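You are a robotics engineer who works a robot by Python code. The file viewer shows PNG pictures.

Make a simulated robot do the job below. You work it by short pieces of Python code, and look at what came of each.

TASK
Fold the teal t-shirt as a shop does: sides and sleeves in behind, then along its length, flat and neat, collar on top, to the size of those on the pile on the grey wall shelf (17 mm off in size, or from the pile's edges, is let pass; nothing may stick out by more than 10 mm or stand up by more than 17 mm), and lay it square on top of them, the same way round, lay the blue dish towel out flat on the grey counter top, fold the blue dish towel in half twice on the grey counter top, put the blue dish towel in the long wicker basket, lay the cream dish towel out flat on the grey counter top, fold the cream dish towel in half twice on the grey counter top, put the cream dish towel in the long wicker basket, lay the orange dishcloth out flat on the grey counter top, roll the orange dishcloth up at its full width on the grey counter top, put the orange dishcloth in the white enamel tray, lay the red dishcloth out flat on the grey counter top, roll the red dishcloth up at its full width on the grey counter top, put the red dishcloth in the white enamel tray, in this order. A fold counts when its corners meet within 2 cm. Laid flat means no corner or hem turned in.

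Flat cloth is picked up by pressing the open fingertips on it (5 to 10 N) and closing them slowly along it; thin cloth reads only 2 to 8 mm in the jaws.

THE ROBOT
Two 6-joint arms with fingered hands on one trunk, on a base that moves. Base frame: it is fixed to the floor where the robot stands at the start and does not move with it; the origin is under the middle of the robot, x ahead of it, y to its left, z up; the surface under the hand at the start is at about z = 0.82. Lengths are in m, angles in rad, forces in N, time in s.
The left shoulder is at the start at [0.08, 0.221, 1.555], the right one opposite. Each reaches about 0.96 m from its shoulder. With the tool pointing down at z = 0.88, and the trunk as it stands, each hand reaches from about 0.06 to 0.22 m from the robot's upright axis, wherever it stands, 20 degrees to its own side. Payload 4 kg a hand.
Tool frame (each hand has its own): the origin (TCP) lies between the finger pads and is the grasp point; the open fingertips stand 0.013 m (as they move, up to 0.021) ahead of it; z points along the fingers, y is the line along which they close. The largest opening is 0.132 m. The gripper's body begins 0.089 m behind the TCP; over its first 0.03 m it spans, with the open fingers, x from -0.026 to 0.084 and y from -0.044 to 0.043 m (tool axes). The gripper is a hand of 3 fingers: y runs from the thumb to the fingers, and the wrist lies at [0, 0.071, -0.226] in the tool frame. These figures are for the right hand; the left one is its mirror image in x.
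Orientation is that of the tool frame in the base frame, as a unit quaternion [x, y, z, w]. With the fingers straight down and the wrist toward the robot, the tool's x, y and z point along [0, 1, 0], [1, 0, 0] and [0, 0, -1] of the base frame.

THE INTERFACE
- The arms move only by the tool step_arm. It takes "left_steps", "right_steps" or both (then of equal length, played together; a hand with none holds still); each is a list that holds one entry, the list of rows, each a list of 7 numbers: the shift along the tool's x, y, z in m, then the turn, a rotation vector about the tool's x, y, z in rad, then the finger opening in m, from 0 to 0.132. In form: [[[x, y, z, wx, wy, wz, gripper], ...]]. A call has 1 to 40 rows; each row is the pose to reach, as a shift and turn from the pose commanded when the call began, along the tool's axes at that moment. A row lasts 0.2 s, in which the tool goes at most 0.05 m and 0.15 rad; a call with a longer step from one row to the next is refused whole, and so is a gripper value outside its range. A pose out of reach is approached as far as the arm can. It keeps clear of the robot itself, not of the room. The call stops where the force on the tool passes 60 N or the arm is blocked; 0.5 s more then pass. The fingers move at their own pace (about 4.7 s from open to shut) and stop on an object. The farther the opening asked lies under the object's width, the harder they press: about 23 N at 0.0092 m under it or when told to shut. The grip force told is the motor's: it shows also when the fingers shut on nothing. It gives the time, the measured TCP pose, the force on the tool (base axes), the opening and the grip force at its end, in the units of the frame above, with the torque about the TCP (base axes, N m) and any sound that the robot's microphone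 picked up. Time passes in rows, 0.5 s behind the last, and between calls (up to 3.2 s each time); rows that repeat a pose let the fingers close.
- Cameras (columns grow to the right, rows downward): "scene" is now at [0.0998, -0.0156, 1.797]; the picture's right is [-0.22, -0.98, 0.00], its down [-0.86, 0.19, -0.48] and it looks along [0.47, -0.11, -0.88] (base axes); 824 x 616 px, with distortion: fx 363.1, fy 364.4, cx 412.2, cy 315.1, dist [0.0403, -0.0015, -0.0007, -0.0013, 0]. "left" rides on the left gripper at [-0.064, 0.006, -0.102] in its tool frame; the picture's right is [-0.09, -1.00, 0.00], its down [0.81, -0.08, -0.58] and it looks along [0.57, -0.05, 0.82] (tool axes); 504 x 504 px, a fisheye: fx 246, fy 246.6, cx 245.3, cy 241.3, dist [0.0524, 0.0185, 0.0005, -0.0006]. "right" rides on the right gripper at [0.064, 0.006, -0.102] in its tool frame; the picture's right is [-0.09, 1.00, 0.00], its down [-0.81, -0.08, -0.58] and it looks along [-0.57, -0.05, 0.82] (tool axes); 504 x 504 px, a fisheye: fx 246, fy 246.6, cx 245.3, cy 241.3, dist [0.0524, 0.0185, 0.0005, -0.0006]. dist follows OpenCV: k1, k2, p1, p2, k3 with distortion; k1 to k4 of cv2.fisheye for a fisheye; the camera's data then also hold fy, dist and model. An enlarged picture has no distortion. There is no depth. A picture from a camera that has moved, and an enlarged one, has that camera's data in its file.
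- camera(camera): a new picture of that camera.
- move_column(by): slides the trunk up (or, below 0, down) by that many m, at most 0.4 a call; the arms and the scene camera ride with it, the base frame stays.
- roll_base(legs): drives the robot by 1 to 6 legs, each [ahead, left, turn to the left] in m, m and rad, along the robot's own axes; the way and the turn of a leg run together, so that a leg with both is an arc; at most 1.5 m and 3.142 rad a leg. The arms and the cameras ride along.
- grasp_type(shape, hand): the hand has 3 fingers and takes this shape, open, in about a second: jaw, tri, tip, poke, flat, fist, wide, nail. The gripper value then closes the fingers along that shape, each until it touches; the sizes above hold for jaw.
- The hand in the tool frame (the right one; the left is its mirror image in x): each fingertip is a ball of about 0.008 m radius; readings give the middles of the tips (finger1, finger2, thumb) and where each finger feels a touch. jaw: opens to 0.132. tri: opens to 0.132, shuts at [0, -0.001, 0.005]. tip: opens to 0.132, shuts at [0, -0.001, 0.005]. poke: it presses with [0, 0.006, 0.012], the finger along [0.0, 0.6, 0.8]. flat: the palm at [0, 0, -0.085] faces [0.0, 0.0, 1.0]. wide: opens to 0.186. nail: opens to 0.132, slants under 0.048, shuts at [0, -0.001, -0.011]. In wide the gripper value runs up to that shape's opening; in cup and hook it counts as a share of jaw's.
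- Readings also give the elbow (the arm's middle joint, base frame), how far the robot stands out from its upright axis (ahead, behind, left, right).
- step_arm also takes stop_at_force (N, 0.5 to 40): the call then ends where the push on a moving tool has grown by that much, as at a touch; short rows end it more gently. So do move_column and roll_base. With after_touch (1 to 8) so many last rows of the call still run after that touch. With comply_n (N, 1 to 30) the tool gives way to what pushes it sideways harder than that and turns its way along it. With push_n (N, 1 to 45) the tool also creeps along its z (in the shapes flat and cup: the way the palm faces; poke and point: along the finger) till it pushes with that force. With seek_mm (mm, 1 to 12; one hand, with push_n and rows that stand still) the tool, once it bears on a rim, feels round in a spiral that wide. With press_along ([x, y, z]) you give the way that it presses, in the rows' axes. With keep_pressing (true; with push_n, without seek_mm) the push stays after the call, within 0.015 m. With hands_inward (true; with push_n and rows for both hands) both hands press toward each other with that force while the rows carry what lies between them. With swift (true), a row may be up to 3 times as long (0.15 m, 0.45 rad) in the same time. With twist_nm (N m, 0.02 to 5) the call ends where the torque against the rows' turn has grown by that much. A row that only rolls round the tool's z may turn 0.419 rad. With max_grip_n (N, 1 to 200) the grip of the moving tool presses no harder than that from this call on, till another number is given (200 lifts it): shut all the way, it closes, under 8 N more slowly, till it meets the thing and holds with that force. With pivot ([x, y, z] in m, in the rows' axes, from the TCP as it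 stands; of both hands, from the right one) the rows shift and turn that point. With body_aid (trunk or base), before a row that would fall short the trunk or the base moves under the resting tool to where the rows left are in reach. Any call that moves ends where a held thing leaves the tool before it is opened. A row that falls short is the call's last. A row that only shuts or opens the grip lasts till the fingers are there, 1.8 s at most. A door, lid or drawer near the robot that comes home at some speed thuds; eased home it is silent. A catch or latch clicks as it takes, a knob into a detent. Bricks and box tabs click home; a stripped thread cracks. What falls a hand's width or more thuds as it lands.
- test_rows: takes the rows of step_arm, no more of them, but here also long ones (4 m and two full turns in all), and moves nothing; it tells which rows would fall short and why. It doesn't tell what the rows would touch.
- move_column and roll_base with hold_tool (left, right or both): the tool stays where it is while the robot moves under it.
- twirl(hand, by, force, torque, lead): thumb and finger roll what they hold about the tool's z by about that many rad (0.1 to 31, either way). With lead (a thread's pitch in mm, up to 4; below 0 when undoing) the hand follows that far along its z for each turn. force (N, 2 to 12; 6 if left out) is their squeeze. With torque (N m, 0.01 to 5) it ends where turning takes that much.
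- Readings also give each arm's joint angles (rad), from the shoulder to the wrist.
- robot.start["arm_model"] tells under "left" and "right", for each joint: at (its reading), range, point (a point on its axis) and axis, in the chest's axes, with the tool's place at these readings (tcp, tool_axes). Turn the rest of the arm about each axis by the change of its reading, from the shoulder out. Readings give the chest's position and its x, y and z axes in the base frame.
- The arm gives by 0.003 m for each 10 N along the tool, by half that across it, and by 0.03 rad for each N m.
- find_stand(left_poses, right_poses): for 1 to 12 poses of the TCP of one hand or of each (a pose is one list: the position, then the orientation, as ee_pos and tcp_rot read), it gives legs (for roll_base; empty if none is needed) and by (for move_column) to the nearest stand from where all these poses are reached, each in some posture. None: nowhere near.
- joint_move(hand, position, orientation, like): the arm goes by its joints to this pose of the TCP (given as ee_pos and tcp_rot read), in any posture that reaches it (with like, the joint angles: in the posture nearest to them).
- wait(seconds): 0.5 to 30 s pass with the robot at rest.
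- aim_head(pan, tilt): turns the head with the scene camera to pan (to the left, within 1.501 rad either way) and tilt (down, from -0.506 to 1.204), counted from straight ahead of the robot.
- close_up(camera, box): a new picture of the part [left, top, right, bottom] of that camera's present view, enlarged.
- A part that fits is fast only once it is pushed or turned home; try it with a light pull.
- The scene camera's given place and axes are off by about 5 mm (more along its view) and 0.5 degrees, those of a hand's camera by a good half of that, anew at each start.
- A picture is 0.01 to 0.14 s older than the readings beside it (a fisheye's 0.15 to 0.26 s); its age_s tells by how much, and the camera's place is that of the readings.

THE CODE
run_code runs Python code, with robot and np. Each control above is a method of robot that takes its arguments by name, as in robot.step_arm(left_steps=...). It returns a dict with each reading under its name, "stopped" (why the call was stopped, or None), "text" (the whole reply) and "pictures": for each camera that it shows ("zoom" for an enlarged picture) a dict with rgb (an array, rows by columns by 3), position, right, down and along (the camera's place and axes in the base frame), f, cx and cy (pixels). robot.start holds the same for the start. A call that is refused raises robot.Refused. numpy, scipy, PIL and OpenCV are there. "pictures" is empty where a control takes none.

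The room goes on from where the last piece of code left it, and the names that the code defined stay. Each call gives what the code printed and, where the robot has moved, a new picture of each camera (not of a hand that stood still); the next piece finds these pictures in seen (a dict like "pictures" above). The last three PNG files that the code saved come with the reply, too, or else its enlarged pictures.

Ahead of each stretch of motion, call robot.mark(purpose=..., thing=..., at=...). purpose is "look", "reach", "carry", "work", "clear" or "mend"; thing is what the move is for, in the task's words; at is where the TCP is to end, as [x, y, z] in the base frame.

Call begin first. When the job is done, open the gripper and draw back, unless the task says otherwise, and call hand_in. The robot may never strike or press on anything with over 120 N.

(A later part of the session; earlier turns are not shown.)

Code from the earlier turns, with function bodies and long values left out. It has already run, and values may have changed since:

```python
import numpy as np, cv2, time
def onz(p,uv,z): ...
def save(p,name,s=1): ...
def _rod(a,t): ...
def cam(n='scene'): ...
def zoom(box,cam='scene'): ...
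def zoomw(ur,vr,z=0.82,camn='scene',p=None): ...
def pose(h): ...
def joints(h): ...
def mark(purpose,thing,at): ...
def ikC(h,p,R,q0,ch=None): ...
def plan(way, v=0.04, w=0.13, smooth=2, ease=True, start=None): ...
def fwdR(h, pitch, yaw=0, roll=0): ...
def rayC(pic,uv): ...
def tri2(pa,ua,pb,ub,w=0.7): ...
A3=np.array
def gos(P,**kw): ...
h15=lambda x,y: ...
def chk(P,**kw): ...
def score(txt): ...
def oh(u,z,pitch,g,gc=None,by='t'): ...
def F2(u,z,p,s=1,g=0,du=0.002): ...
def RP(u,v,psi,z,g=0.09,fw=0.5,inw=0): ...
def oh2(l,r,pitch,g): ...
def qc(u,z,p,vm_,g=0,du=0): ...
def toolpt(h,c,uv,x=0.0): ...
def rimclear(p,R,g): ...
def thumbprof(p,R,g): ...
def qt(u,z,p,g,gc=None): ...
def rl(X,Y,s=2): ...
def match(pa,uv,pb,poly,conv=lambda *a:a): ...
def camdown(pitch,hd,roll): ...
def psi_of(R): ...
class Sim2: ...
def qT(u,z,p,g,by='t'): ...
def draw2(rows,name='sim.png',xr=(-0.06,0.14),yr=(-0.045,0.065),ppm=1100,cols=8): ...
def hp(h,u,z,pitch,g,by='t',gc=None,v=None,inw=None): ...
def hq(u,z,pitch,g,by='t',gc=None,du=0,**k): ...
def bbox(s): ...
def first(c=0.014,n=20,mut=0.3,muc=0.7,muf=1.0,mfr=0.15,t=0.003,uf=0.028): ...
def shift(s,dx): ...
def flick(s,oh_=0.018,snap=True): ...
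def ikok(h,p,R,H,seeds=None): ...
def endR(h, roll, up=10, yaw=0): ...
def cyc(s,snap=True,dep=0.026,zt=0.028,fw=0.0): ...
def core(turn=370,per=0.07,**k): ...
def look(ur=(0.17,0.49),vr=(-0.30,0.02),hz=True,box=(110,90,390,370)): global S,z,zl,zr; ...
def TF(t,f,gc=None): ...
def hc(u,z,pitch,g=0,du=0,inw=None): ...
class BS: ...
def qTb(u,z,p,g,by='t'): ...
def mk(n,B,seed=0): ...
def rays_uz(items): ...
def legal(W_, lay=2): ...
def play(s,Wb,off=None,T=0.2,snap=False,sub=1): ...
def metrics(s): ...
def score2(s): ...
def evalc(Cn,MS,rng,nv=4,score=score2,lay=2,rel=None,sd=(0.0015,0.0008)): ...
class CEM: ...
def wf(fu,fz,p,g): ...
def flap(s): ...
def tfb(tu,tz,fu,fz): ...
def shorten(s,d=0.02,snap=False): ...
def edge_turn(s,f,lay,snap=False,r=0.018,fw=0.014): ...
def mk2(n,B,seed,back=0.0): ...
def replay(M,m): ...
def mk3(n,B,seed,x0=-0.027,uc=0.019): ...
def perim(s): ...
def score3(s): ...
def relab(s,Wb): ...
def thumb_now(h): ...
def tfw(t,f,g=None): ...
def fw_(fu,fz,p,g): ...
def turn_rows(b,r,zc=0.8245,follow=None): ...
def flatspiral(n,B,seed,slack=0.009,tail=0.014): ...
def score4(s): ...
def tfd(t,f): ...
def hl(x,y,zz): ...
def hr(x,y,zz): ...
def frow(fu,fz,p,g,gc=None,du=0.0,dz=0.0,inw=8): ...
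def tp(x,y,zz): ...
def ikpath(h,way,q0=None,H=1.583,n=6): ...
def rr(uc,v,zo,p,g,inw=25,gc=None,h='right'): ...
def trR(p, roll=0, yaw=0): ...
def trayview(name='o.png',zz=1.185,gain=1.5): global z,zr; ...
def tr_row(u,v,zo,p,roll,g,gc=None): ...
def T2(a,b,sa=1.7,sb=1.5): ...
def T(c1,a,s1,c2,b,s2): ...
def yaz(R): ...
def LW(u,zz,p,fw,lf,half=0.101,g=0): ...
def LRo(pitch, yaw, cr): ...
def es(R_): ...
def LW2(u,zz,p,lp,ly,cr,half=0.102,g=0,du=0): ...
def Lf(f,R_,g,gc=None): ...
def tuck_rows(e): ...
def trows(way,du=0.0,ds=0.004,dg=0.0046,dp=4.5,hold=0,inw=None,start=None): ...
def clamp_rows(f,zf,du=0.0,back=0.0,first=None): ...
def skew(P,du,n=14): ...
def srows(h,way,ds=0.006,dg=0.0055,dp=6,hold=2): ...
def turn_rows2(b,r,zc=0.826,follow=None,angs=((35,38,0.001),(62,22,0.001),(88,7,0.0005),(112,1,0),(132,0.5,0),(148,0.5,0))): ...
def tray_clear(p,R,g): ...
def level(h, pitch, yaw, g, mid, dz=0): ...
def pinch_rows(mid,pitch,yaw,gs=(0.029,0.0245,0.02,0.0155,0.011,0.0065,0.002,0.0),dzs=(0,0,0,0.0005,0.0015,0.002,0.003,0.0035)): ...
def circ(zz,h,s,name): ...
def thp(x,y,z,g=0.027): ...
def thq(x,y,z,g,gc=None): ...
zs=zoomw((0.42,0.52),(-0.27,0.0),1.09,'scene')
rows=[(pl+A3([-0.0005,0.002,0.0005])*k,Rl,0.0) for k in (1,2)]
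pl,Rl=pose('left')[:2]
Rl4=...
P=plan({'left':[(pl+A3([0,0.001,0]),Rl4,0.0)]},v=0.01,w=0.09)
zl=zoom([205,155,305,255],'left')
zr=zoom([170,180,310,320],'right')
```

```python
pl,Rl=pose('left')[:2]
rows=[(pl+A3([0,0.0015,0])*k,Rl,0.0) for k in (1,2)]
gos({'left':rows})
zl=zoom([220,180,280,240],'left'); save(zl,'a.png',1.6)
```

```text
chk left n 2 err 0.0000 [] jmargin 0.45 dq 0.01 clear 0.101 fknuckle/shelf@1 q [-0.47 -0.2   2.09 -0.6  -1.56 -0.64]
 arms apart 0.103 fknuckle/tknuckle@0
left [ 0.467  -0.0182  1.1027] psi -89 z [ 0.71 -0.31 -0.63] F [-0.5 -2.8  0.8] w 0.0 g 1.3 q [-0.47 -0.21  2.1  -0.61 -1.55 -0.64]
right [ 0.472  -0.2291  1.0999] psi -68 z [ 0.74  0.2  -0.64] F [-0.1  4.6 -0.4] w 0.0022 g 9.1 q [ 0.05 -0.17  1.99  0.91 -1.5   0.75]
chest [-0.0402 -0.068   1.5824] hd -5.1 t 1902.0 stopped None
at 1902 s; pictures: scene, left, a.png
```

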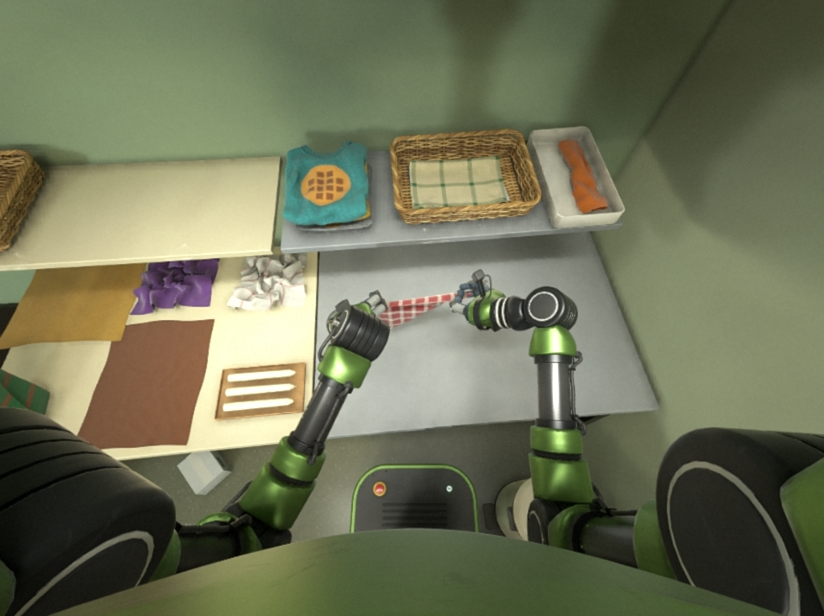

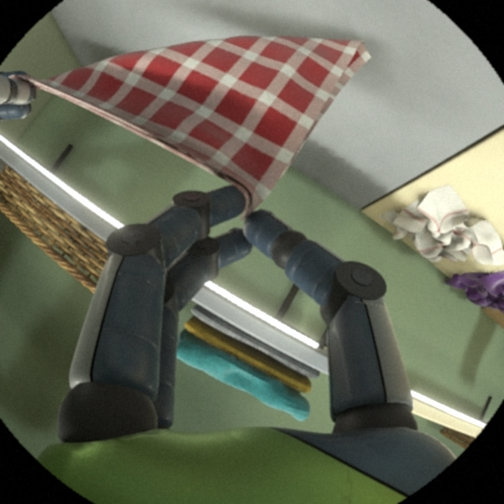

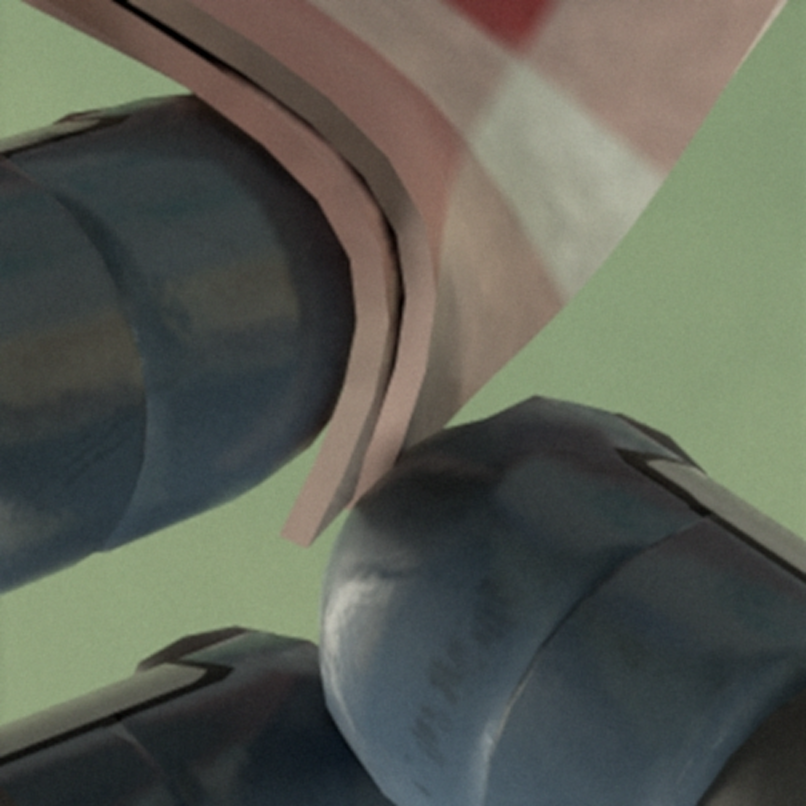

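```python
pl,Rl=pose('left')[:2]
rows=[(pl+A3([0,0.001,0])*k,Rl,0.0) for k in (1,2,3)]
gos({'left':rows})
zl=zoom([220,180,280,240],'left'); save(zl,'a.png',1.6)
```

```text
chk left n 3 err 0.0000 [] jmargin 0.46 dq 0.01 clear 0.102 fknuckle/shelf@1 q [-0.46 -0.21  2.09 -0.6  -1.55 -0.64]
 arms apart 0.106 fknuckle/tknuckle@0
left [ 0.4669 -0.0144  1.1022] psi -89 z [ 0.71 -0.31 -0.64] F [-1.2 -0.7  0.6] w 0.0 g 0.9 q [-0.46 -0.22  2.1  -0.6  -1.54 -0.65]
right [ 0.4721 -0.2298  1.0999] psi -68 z [ 0.74  0.2  -0.64] F [-0.3  1.8 -0.7] w 0.0 g 3.6 q [ 0.05 -0.17  1.99  0.9  -1.5   0.75]
chest [-0.0402 -0.0681  1.5824] hd -5.1 t 1903.2 stopped None
at 1904 s; pictures: scene, left, a.png
```

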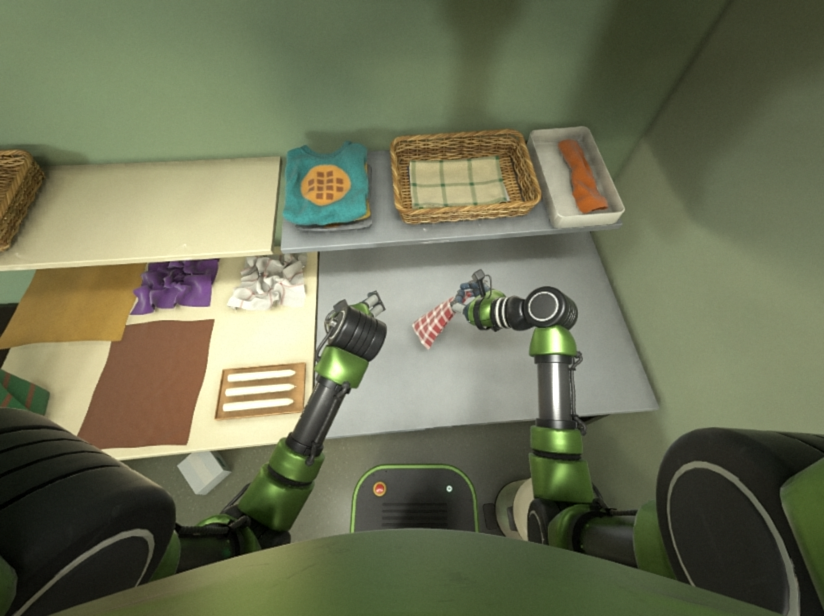

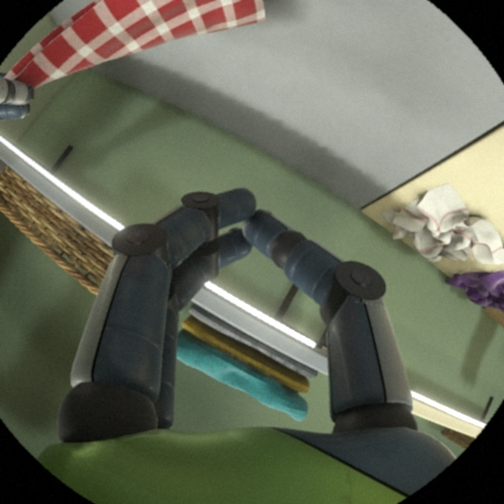

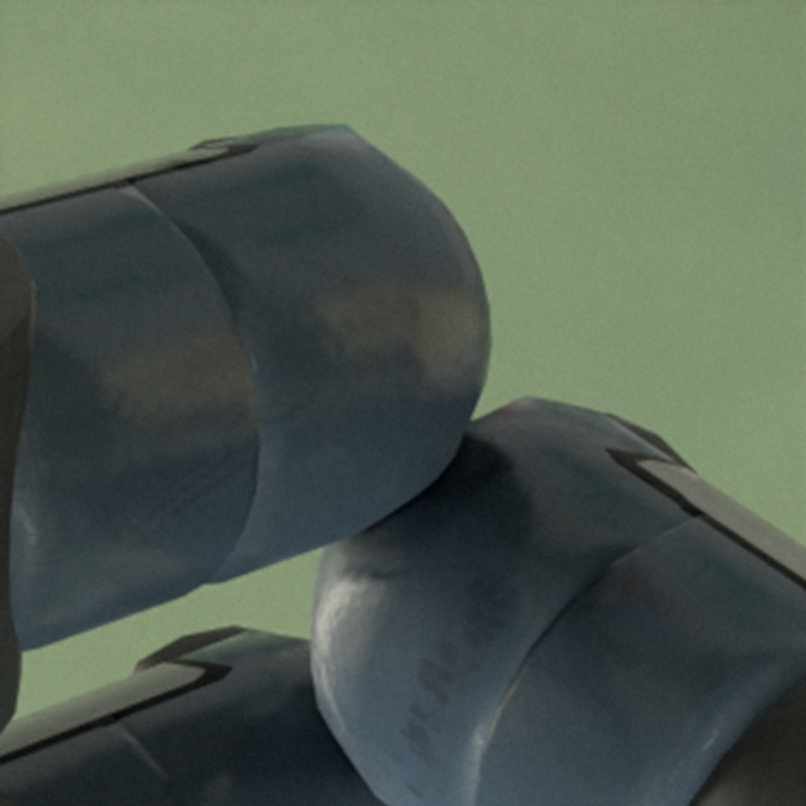

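```python
zs=zoom([398,275,488,360],'scene'); save(zs,'a.png',1.3)
zr=zoom([150,180,330,360],'right'); save(zr,'b.png',1.8)
zl=zoom([150,0,300,100],'left'); save(zl,'c.png',1.6)
```

```text
at 1908 s; pictures: a.png, b.png, c.png
```

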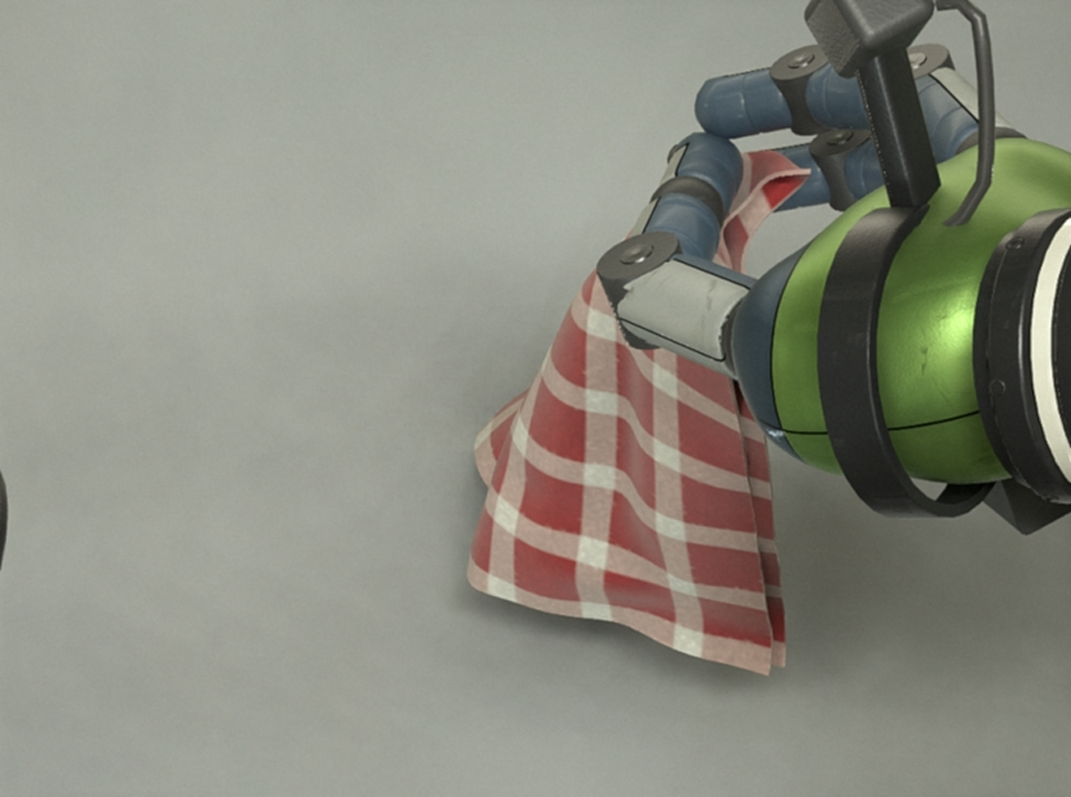

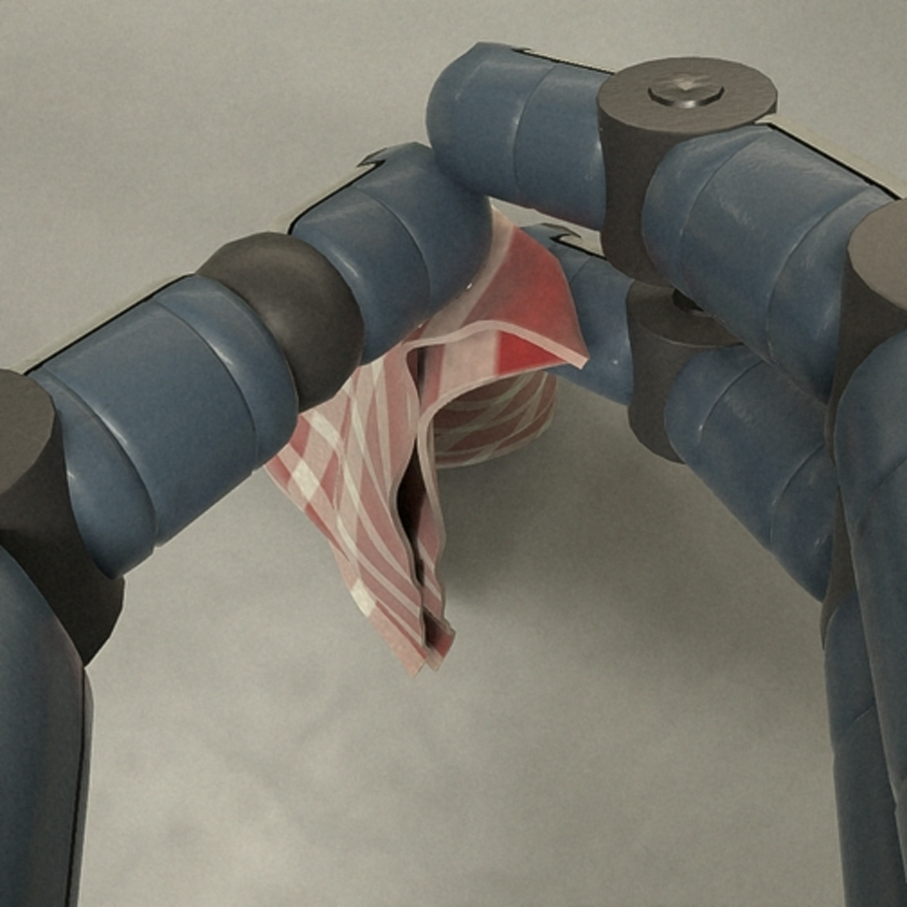

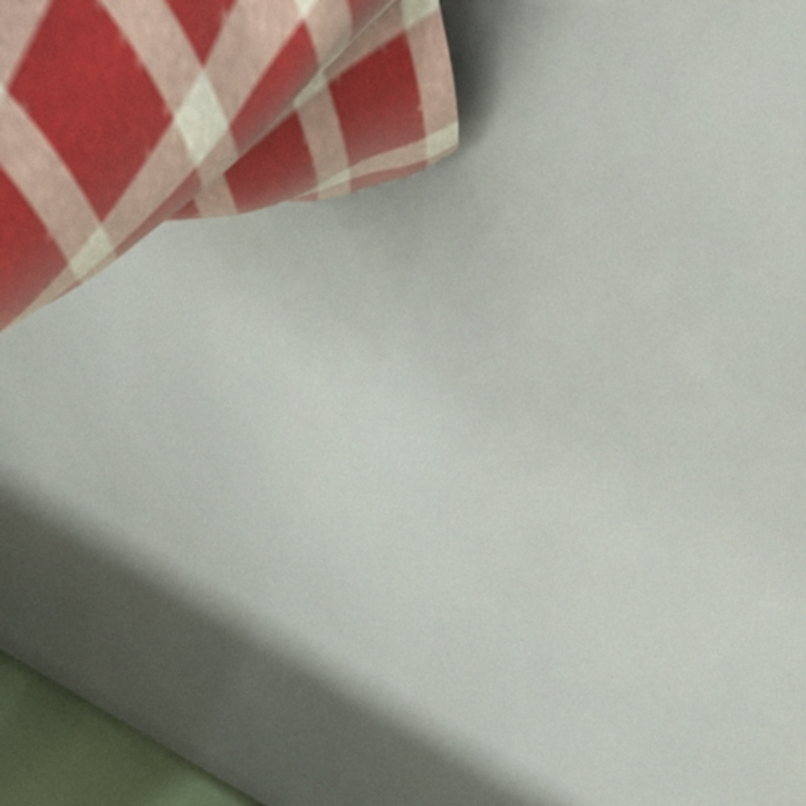

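```python
pl,Rl=pose('left')[:2]; pr,Rr=pose('right')[:2]
for pR in ([0.47,-0.17,1.33],[0.48,-0.15,1.36],[0.48,-0.12,1.38]):
    P=plan({'right':[(A3(pR),Rr,0.0)],'left':[(A3([0.42,-0.03,1.02]),fwdR('left',100,38),0.027)]},v=0.03,w=0.13)
    print(pR,chk(P))
ql=joints('left')
for pitch in (100,115,130):
    for yaw in (15,35,55):
        q,e=ikC('left',A3([0.48,-0.14,1.06]),fwdR('left',pitch,yaw),A3([0.3,-0.2,0,1.5,1.5,-1.2,-0.2])); print(pitch,yaw,round(e,3),q.round(2))
```

```text
[0.47, -0.17, 1.33]  chk right n 22 err 0.0001 [] jmargin 0.14 dq 0.04 clear 0.081 fknuckle/shelf@0 q [-0.13  0.16  2.41  0.87 -1.87  1.43]
 chk left n 22 err 0.0000 [] jmargin 0.46 dq 0.13 clear 0.079 wrist/candles@21 q [ 0.16 -0.17  1.14  1.75 -1.54 -0.73]
 arms apart 0.107 fknuckle/tknuckle@2

[0.48, -0.15, 1.36]  chk right n 22 err 0.0000 [] jmargin 0.10 dq 0.04 clear 0.079 fknuckle/shelf@3 q [-0.19  0.26  2.4   0.84 -1.9   1.52]
 chk left n 22 err 0.0000 [] jmargin 0.46 dq 0.13 clear 0.079 wrist/candles@21 q [ 0.16 -0.17  1.14  1.75 -1.54 -0.73]
 arms apart 0.105 fknuckle/tknuckle@2

[0.48, -0.12, 1.38]  chk right n 22 err 0.0000 [] jmargin 0.09 dq 0.04 clear 0.079 fknuckle/shelf@3 q [-0.29  0.32  2.4   0.79 -1.91  1.6 ]
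 chk left n 22 err 0.0000 [] jmargin 0.46 dq 0.13 clear 0.079 wrist/candles@21 q [ 0.16 -0.17  1.14  1.75 -1.54 -0.73]
 arms apart 0.101 fknuckle/tknuckle@3

100 15 0.0 [-0.52 -0.13  0.    1.24  2.56 -0.68 -1.17]
100 35 0.0 [-0.25 -0.08  0.    1.19  1.99 -1.12 -0.71]
100 55 0.0 [-0.09  0.1   0.    0.99  1.73 -1.56 -0.6 ]
115 15 0.0 [-0.5   0.04  0.    0.85  2.69 -1.08 -1.5 ]
115 35 0.0 [-0.27  0.11  0.    0.75  2.2  -1.39 -1.15]
115 55 0.001 [-0.12  0.44  0.    0.21  1.83 -1.79 -1.19]
130 15 0.021 [-0.47  0.18  0.    0.56  2.69 -1.4  -1.7 ]
130 35 0.035 [-0.29  0.27  0.    0.43  2.3  -1.66 -1.45]
130 55 0.063 [-0.17  0.51  0.    0.05  1.93 -2.   -1.42]
at 1908 s; pictures: none, as the robot has not moved
```

```python
P=plan({'right':[(A3([0.47,-0.16,1.34]),Rr,0.0)],'left':[(A3([0.405,-0.03,1.035]),fwdR('left',98,42),0.027)]},v=0.03,w=0.14)
P['left']=[(p,R,(0.027 if i>3 else (0.014,0.018,0.022,0.027)[i])) for i,(p,R,g) in enumerate(P['left'])]
mark('mend','red dishcloth',A3([0.47,-0.14,1.05]))
gos(P,max_grip_n=9)
l_=cam('left'); save(l_,'a.png',1.6)
```

```text
chk right n 20 err 0.0000 [] jmargin 0.13 dq 0.04 clear 0.081 fknuckle/shelf@0 q [-0.17  0.18  2.42  0.85 -1.88  1.47]
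 chk left n 20 err 0.0000 [] jmargin 0.40 dq 0.14 clear 0.098 fknuckle/shelf@6 q [ 0.2  -0.22  1.26  1.67 -1.61 -0.62]
 arms apart 0.103 fknuckle/tknuckle@2
left [ 0.4046 -0.0296  1.0354] psi 48 z [ 0.74 -0.66  0.13] F [-1.4 -2.6  0.1] w 0.027 g 0.0 q [ 0.21 -0.23  1.28  1.67 -1.61 -0.61]
right [ 0.4699 -0.159   1.3398] psi -68 z [ 0.74  0.2  -0.64] F [-0.7  1.2 -1.1] w 0.0 g 3.8 q [-0.17  0.18  2.43  0.85 -1.88  1.47]
chest [-0.0397 -0.0675  1.5824] hd -5.1 t 1913.4 stopped None
at 1914 s; pictures: scene, right, left, a.png
```

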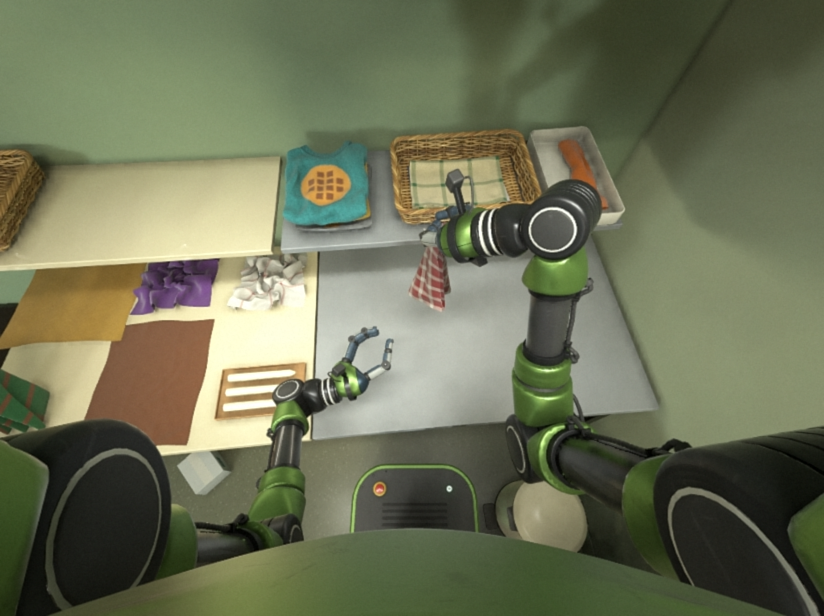

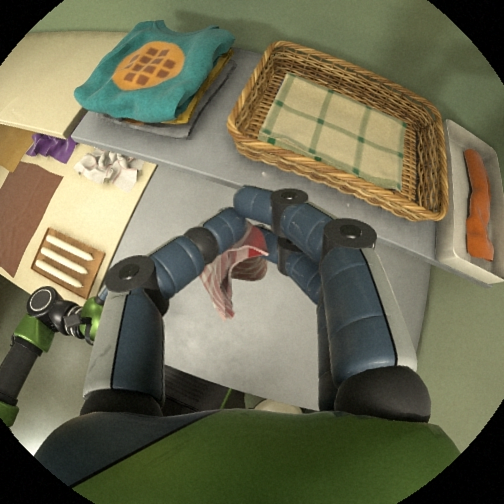

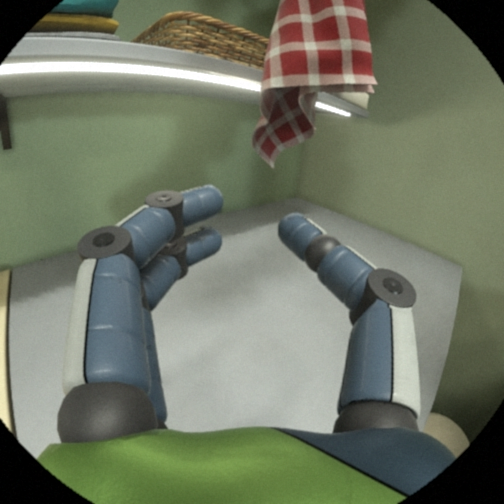

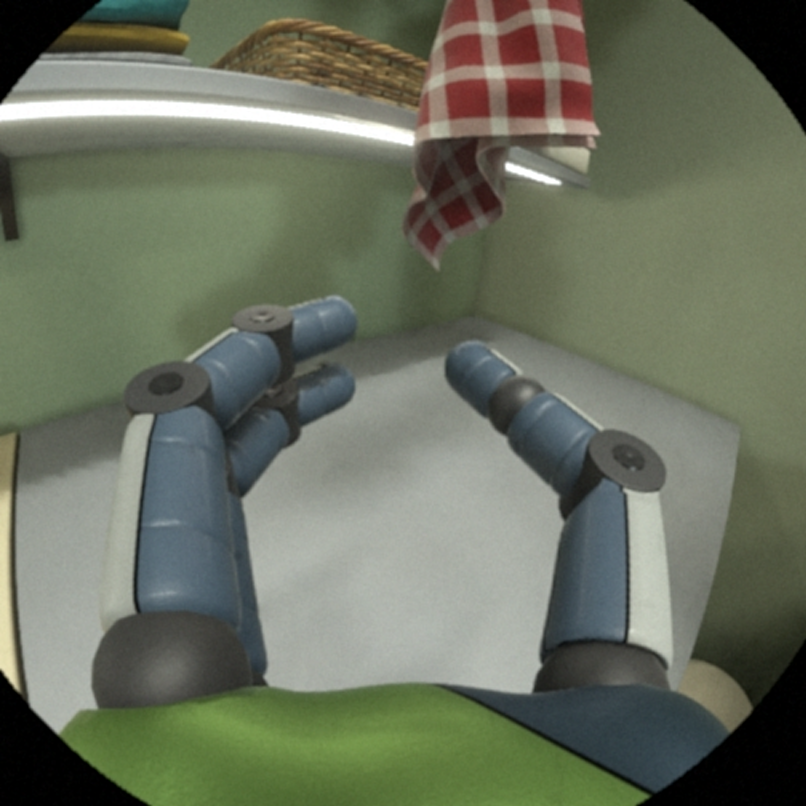

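```python
zl=zoom([235,70,345,180],'left'); save(zl,'a.png',1.8)
zs=zoom([398,240,468,320],'scene'); save(zs,'b.png',1.3)
zr=zoom([185,215,295,325],'right'); save(zr,'c.png',1.8)
```

```text
at 1915 s; pictures: a.png, b.png, c.png
```

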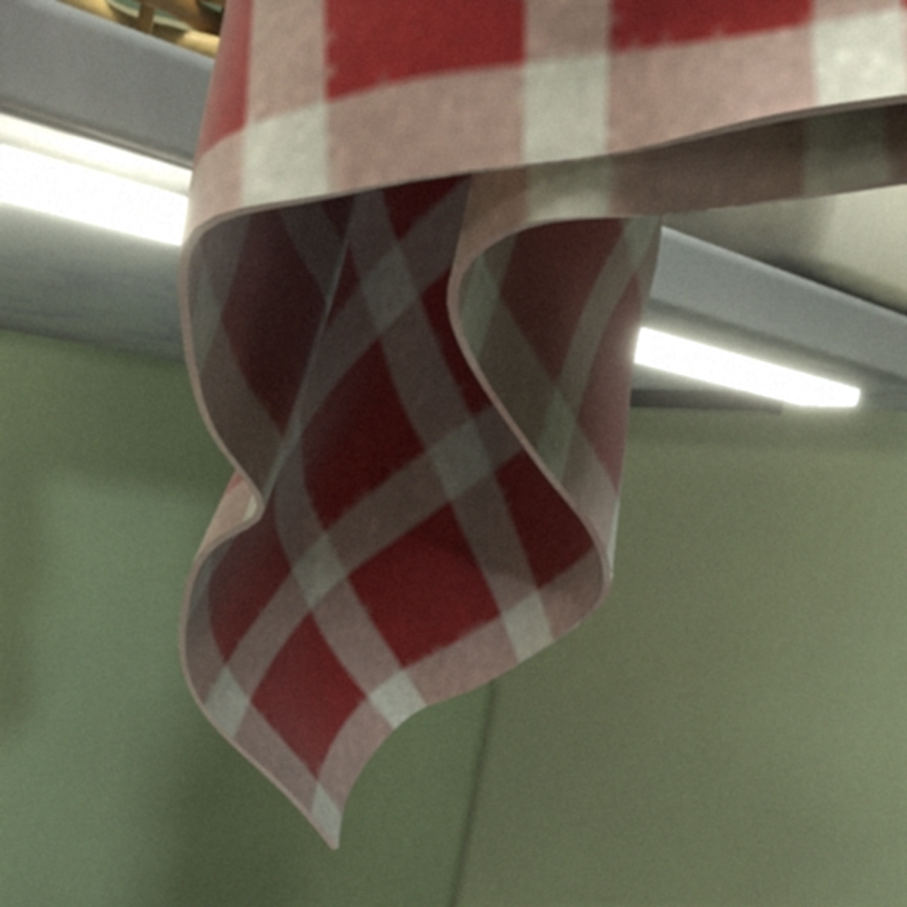

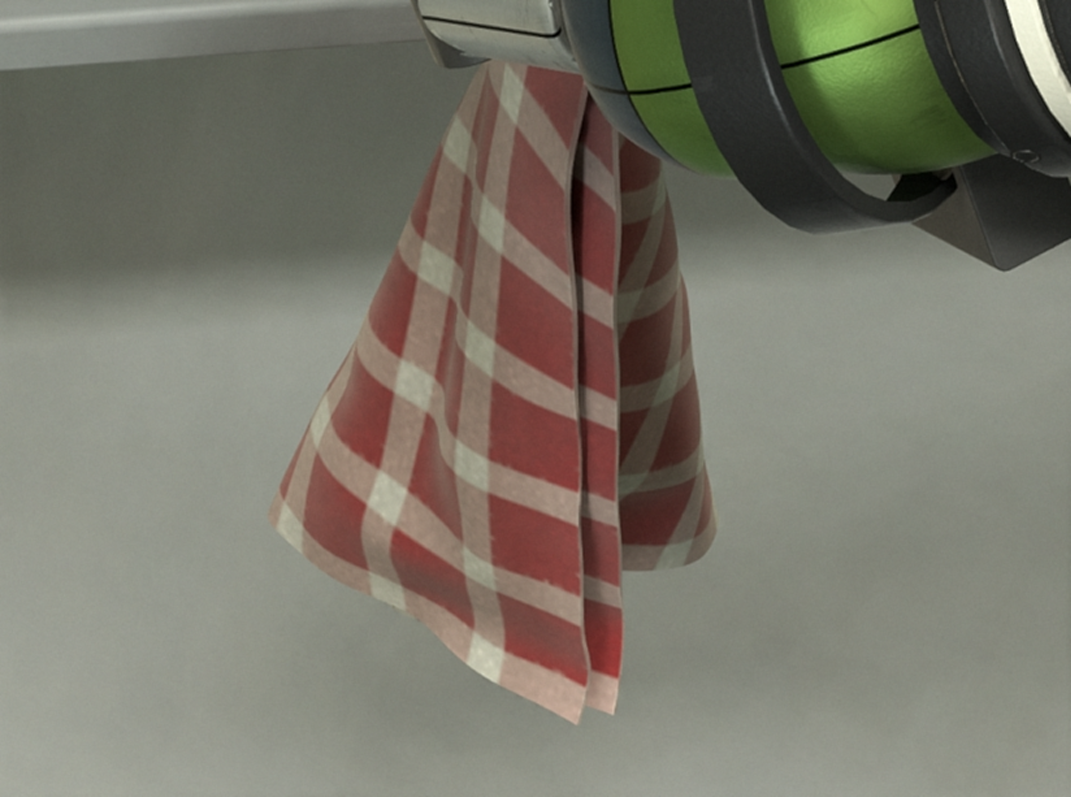

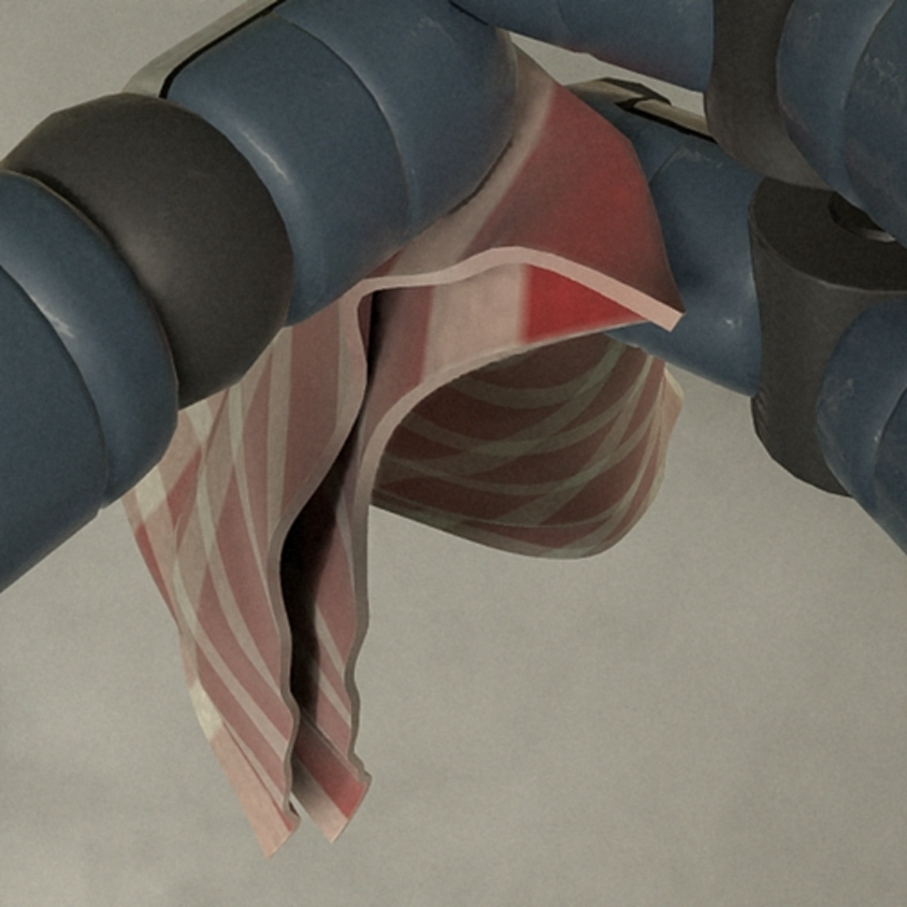

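```python
zl2=zoom([290,40,400,150],'left'); save(zl2,'a.png',1.8)
print('c1'); a=T(zs,(578,724),1.3,zr,(270,856),1.8)
print('c2'); b=T(zs,(614,714),1.3,zr,(333,842),1.8); print(np.linalg.norm(a-b))
print('k1'); T(zs,(585,686),1.3,zr,(298,822),1.8)
print('k2'); T(zs,(619,676),1.3,zr,(368,790),1.8)
print('w1'); T(zs,(497,683),1.3,zr,(212,742),1.8)
print('w2 '); T(zs,(403,612),1.3,zl,(610,153),1.8); print('w3'); T(zs,(302,552),1.3,zl,(328,190),1.8)
```

```text
c1
[ 0.4081 -0.1585  1.139 ] 0.0029
c2
[ 0.4128 -0.1671  1.1334] 0.003
0.01129030509020029
k1
[ 0.4145 -0.1606  1.1438] 0.0024
k2
[ 0.4219 -0.1695  1.1332] 0.0026
w1
[ 0.4213 -0.1431  1.1356] 0.0018
w2 
[ 0.4453 -0.1267  1.1247] 0.004
w3
[ 0.4663 -0.1061  1.1187] 0.0033
at 1915 s; pictures: a.png
```

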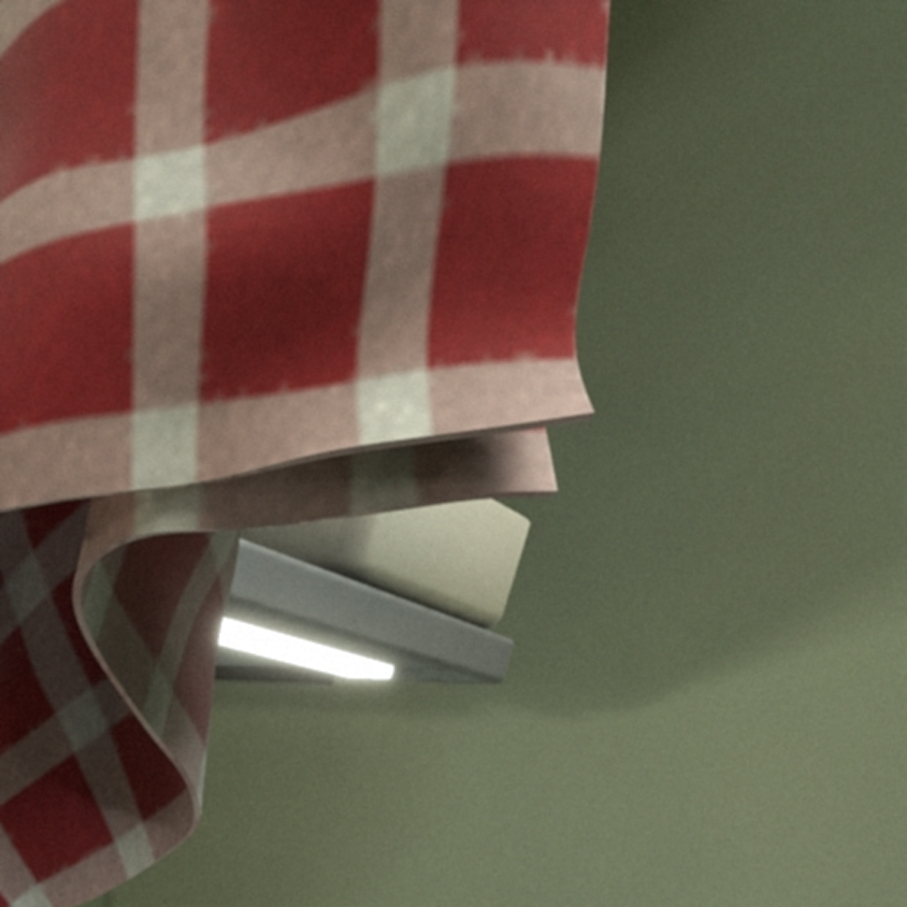

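```python
print('c1'); a=T(zl2,(593,412),1.8,zr,(270,856),1.8); T(zl2,(593,412),1.8,zs,(578,724),1.3)
print('c2'); b=T(zl2,(557,490),1.8,zr,(333,842),1.8); T(zl2,(557,490),1.8,zs,(614,714),1.3); print(np.linalg.norm(a-b))
print('H1 bottom hem'); h1=[T(zl2,(431,436),1.8,zs,(497,683),1.3),T(zl2,(197,484),1.8,zs,(403,612),1.3)]
# H2 hem points: same distance along the hem as on H1
def along(cam_,uv,s,P0,d):
    o,dv=rayC(cam_,(uv[0]/s,uv[1]/s)); o=A3(o);dv=A3(dv)/np.linalg.norm(dv); bq=dv@(o-P0); cq=(o-P0)@(o-P0)-d*d; D=bq*bq-cq
    return [ (o+(-bq+sg*np.sqrt(max(D,0)))*dv).round(4) for sg in (-1,1)],round(D,6)
print(along(zl2,(410,505),1.8,b,0.0215)); print(along(zl2,(205,530),1.8,b,0.052))
```

```text
c1
[ 0.406  -0.1572  1.1339] 0.0034
[ 0.4073 -0.1607  1.1352] 0.0036
c2
[ 0.4107 -0.1658  1.1274] 0.0032
[ 0.4123 -0.1696  1.1286] 0.0038
0.011835627512440454
H1 bottom hem
[ 0.4211 -0.1452  1.1307] 0.0037
[ 0.4443 -0.1276  1.1238] 0.0039
([array([ 0.432 , -0.1693,  1.1273]), array([ 0.4216, -0.1478,  1.1231])], np.float64(0.000147))
([array([ 0.4625, -0.1621,  1.1242]), array([ 0.4367, -0.1221,  1.1168])], np.float64(0.00058))
at 1915 s; pictures: none, as the robot has not moved
```

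```python
o,dv=rayC(zl,(335/1.8,848/1.8)); o=A3(o); dv=A3(dv)/np.linalg.norm(dv); print(o,dv)
pr=pose('right')[0]
for t in (0.18,0.21,0.24,0.27,0.30): X=o+t*dv; print(t,X.round(3),round(np.linalg.norm(X-pr),3))
zlA=zl
for yaw,pitch in ((55,105),(62,105),(62,98),(68,100)):
    q,e=ikC('left',A3([0.51,-0.15,1.055]),fwdR('left',pitch,yaw),joints('left')); print(yaw,pitch,round(e,4),q.round(2))
```

```text
[ 0.7923 -0.5423  0.95  ] [ 0.6092 -0.773  -0.1773]
0.18 [ 0.902 -0.681  0.918] 0.798
0.21 [ 0.92  -0.705  0.913] 0.826
0.24 [ 0.939 -0.728  0.907] 0.854
0.27 [ 0.957 -0.751  0.902] 0.883
0.3 [ 0.975 -0.774  0.897] 0.911
55 105 0.0 [-0.11  0.3   0.    0.62  1.78 -1.62 -0.83]
62 105 0.0001 [-0.08  0.5   0.    0.25  1.67 -1.75 -0.97]
62 98 0.0 [-0.07  0.29  0.    0.73  1.63 -1.67 -0.63]
68 100 0.0001 [-0.06  0.47  0.    0.4   1.56 -1.79 -0.81]
at 1915 s; pictures: none, as the robot has not moved
```

```python
for zz in (1.06,1.055,1.05,1.045,1.04):
    X=A3(onz(zl,(335/1.8,848/1.8),zz)); print(zz,X.round(3),round(np.linalg.norm(X-pr),3))
```

```text
1.06 [ 0.414 -0.063  1.06 ] 0.301
1.055 [ 0.432 -0.085  1.055] 0.297
1.05 [ 0.449 -0.106  1.05 ] 0.295
1.045 [ 0.466 -0.128  1.045] 0.296
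1.04 [ 0.483 -0.15   1.04 ] 0.3
at 1915 s; pictures: none, as the robot has not moved
```

```python
P=plan({'left':[(A3([0.463,-0.112,1.034]),fwdR('left',103,60),0.027)]},v=0.03)
mark('reach','red dishcloth',A3([0.50,-0.17,1.05]))
gos(P)
zl=zoom([170,90,340,260],'left'); save(zl,'a.png',1.8)
zs=zoom([380,270,470,370],'scene'); save(zs,'b.png',1.3)
```

```text
chk left n 6 err 0.0001 [] jmargin 0.25 dq 0.15 clear 0.097 wrist/candles@2 q [-0.    0.2   0.71  1.65 -1.75 -0.79]
 arms apart 0.265 cam/tknuckle@5
left [ 0.4632 -0.1115  1.0344] psi 30 z [ 0.49 -0.84  0.23] F [-1.6 -2.9 -0.5] w 0.027 g 0.0 q [ 0.    0.18  0.73  1.66 -1.75 -0.79]
right [ 0.4698 -0.1593  1.3398] psi -68 z [ 0.74  0.2  -0.64] F [-0.4  1.1 -0.9] w 0.0 g 3.6 q [-0.17  0.18  2.43  0.85 -1.88  1.47]
chest [-0.0386 -0.0679  1.5824] hd -5.1 t 1916.7 stopped None
at 1917 s; pictures: scene, left, a.png, b.png
```

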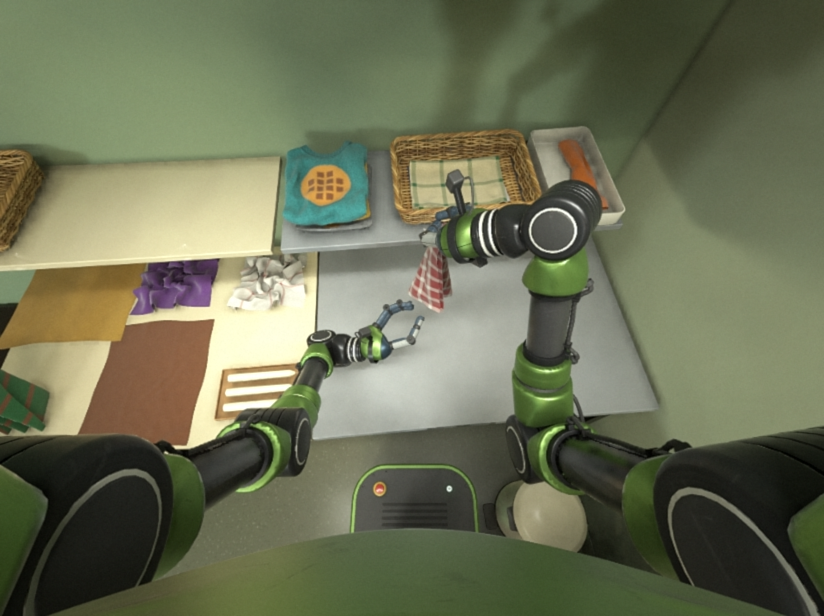

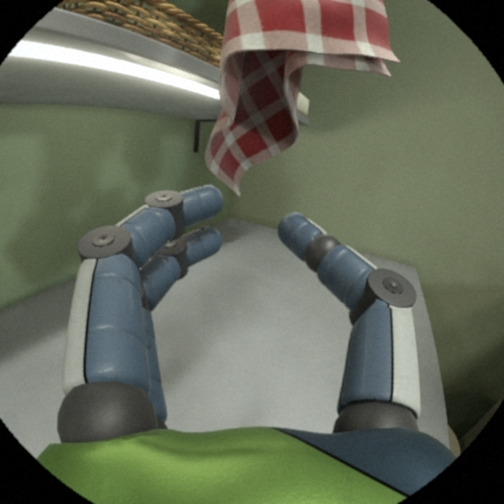

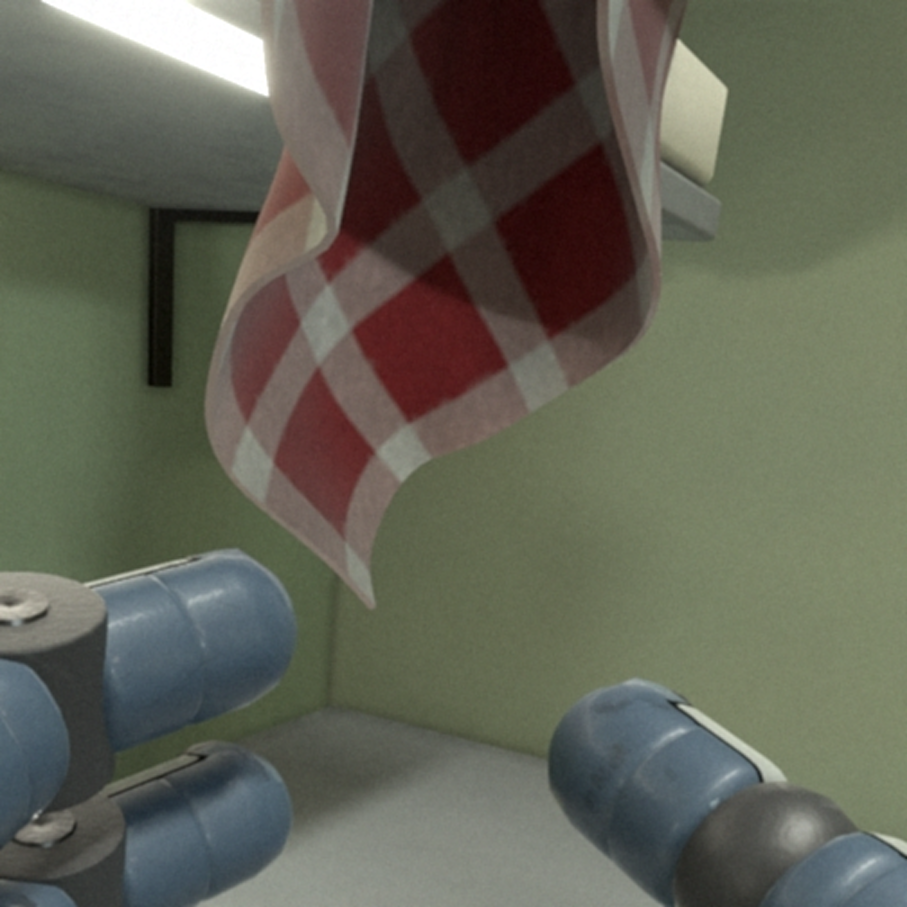

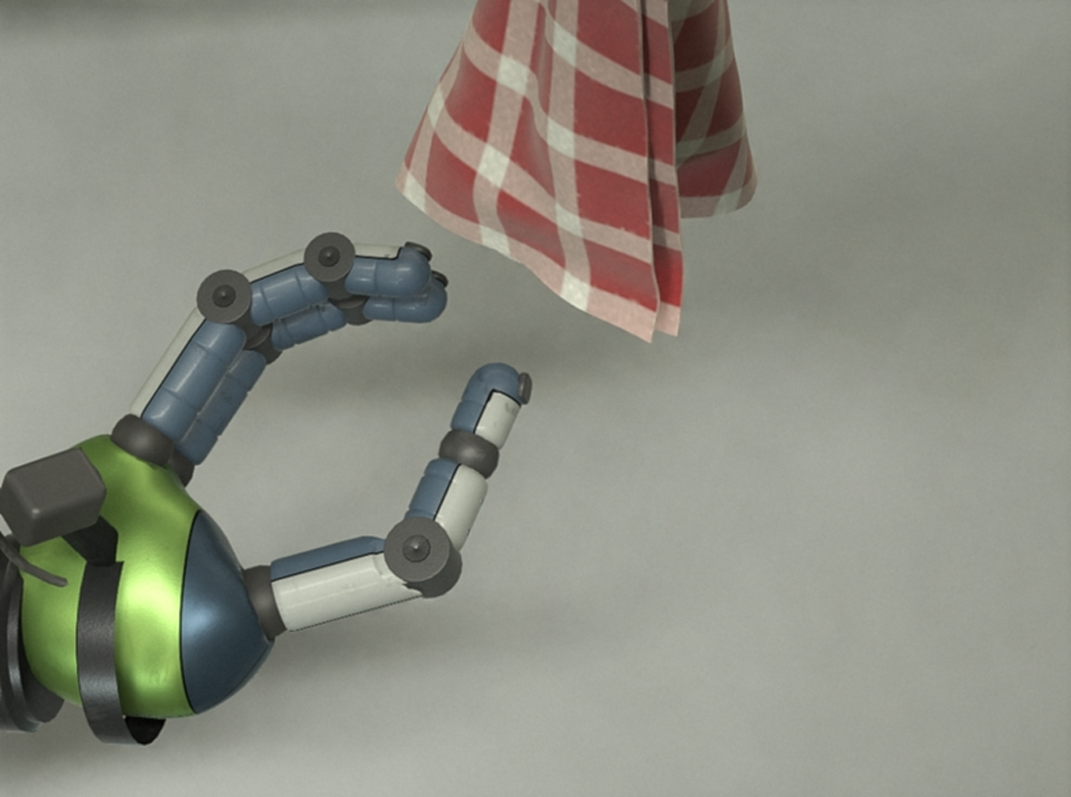

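```python
pl,Rl=pose('left')[:2]
for n,a,b in [('c',(373,607),(335,848)),('sq top',(346,538),(318,779)),('L1',(262,505),(238,738)),('L2',(231,472),(204,708)),('Li',(249,426),(228,663)),('R1',(402,481),(393,728)),('R2',(431,457),(427,704)),('Ri',(408,423),(402,670)),('R3',(531,412),(521,663)),('mid',(322,285),(322,535))]:
    r=tri2(zl,(a[0]/1.8,a[1]/1.8),zlA,(b[0]/1.8,b[1]/1.8)); X=A3(r[0]); print(n,X.round(4),round(r[1],4),'tool',(Rl.T@(X-pl)).round(4))
```

```text
c [ 0.5049 -0.1779  1.0345] 0.0013 tool [0.0181 0.0025 0.0762]
sq top [ 0.511  -0.1774  1.0453] 0.001 tool [0.0082 0.0079 0.0813]
L1 [ 0.5179 -0.1625  1.0509] 0.0 tool [0.0006 0.0214 0.0735]
L2 [ 0.5144 -0.1494  1.0567] 0.0003 tool [-0.0081  0.025   0.0621]
Li [ 0.5167 -0.1565  1.063 ] 0.0003 tool [-0.0125  0.0234  0.0707]
R1 [ 0.5135 -0.2002  1.0534] 0.0012 tool [ 0.0052 -0.0014  0.1036]
R2 [ 0.5111 -0.2062  1.0578] 0.0011 tool [ 0.0018 -0.0065  0.1084]
Ri [ 0.5123 -0.1983  1.0637] 0.0011 tool [-0.0053 -0.0015  0.1038]
R3 [ 0.4919 -0.2051  1.0676] 0.0013 tool [-0.0101 -0.0225  0.1003]
mid [ 0.5206 -0.1803  1.084 ] 0.0007 tool [-0.0277  0.0147  0.0974]
at 1917 s; pictures: none, as the robot has not moved
```

```python
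pl0,Rl0=pl.copy(),Rl.copy(); zlB=zl
P=plan({'left':[thp(0.001,-0.008,0.045),thp(0.0,-0.0035,0.081)]},v=0.02)
gos(P)
zl=zoom([170,130,340,300],'left'); circ(zl,'left',1.8,'a.png')
```

```text
chk left n 6 err 0.0001 [] jmargin 0.26 dq 0.08 clear 0.070 fknuckle/shelf@5 q [-0.12  0.44  0.39  1.72 -1.67 -0.89]
 arms apart 0.224 upper/tknuckle@5
left [ 0.5173 -0.1676  1.0515] psi 30 z [ 0.49 -0.84  0.23] F [-1.4 -2.9 -0.3] w 0.027 g 0.1 q [-0.12  0.41  0.45  1.72 -1.66 -0.86]
right [ 0.4693 -0.1595  1.3401] psi -68 z [ 0.74  0.2  -0.64] F [-0.7  1.2 -1.2] w 0.0 g 4.3 q [-0.17  0.18  2.44  0.85 -1.88  1.48]
chest [-0.0387 -0.068   1.5824] hd -5.1 t 1918.6 stopped None
at 1919 s; pictures: scene, left, a.png
```

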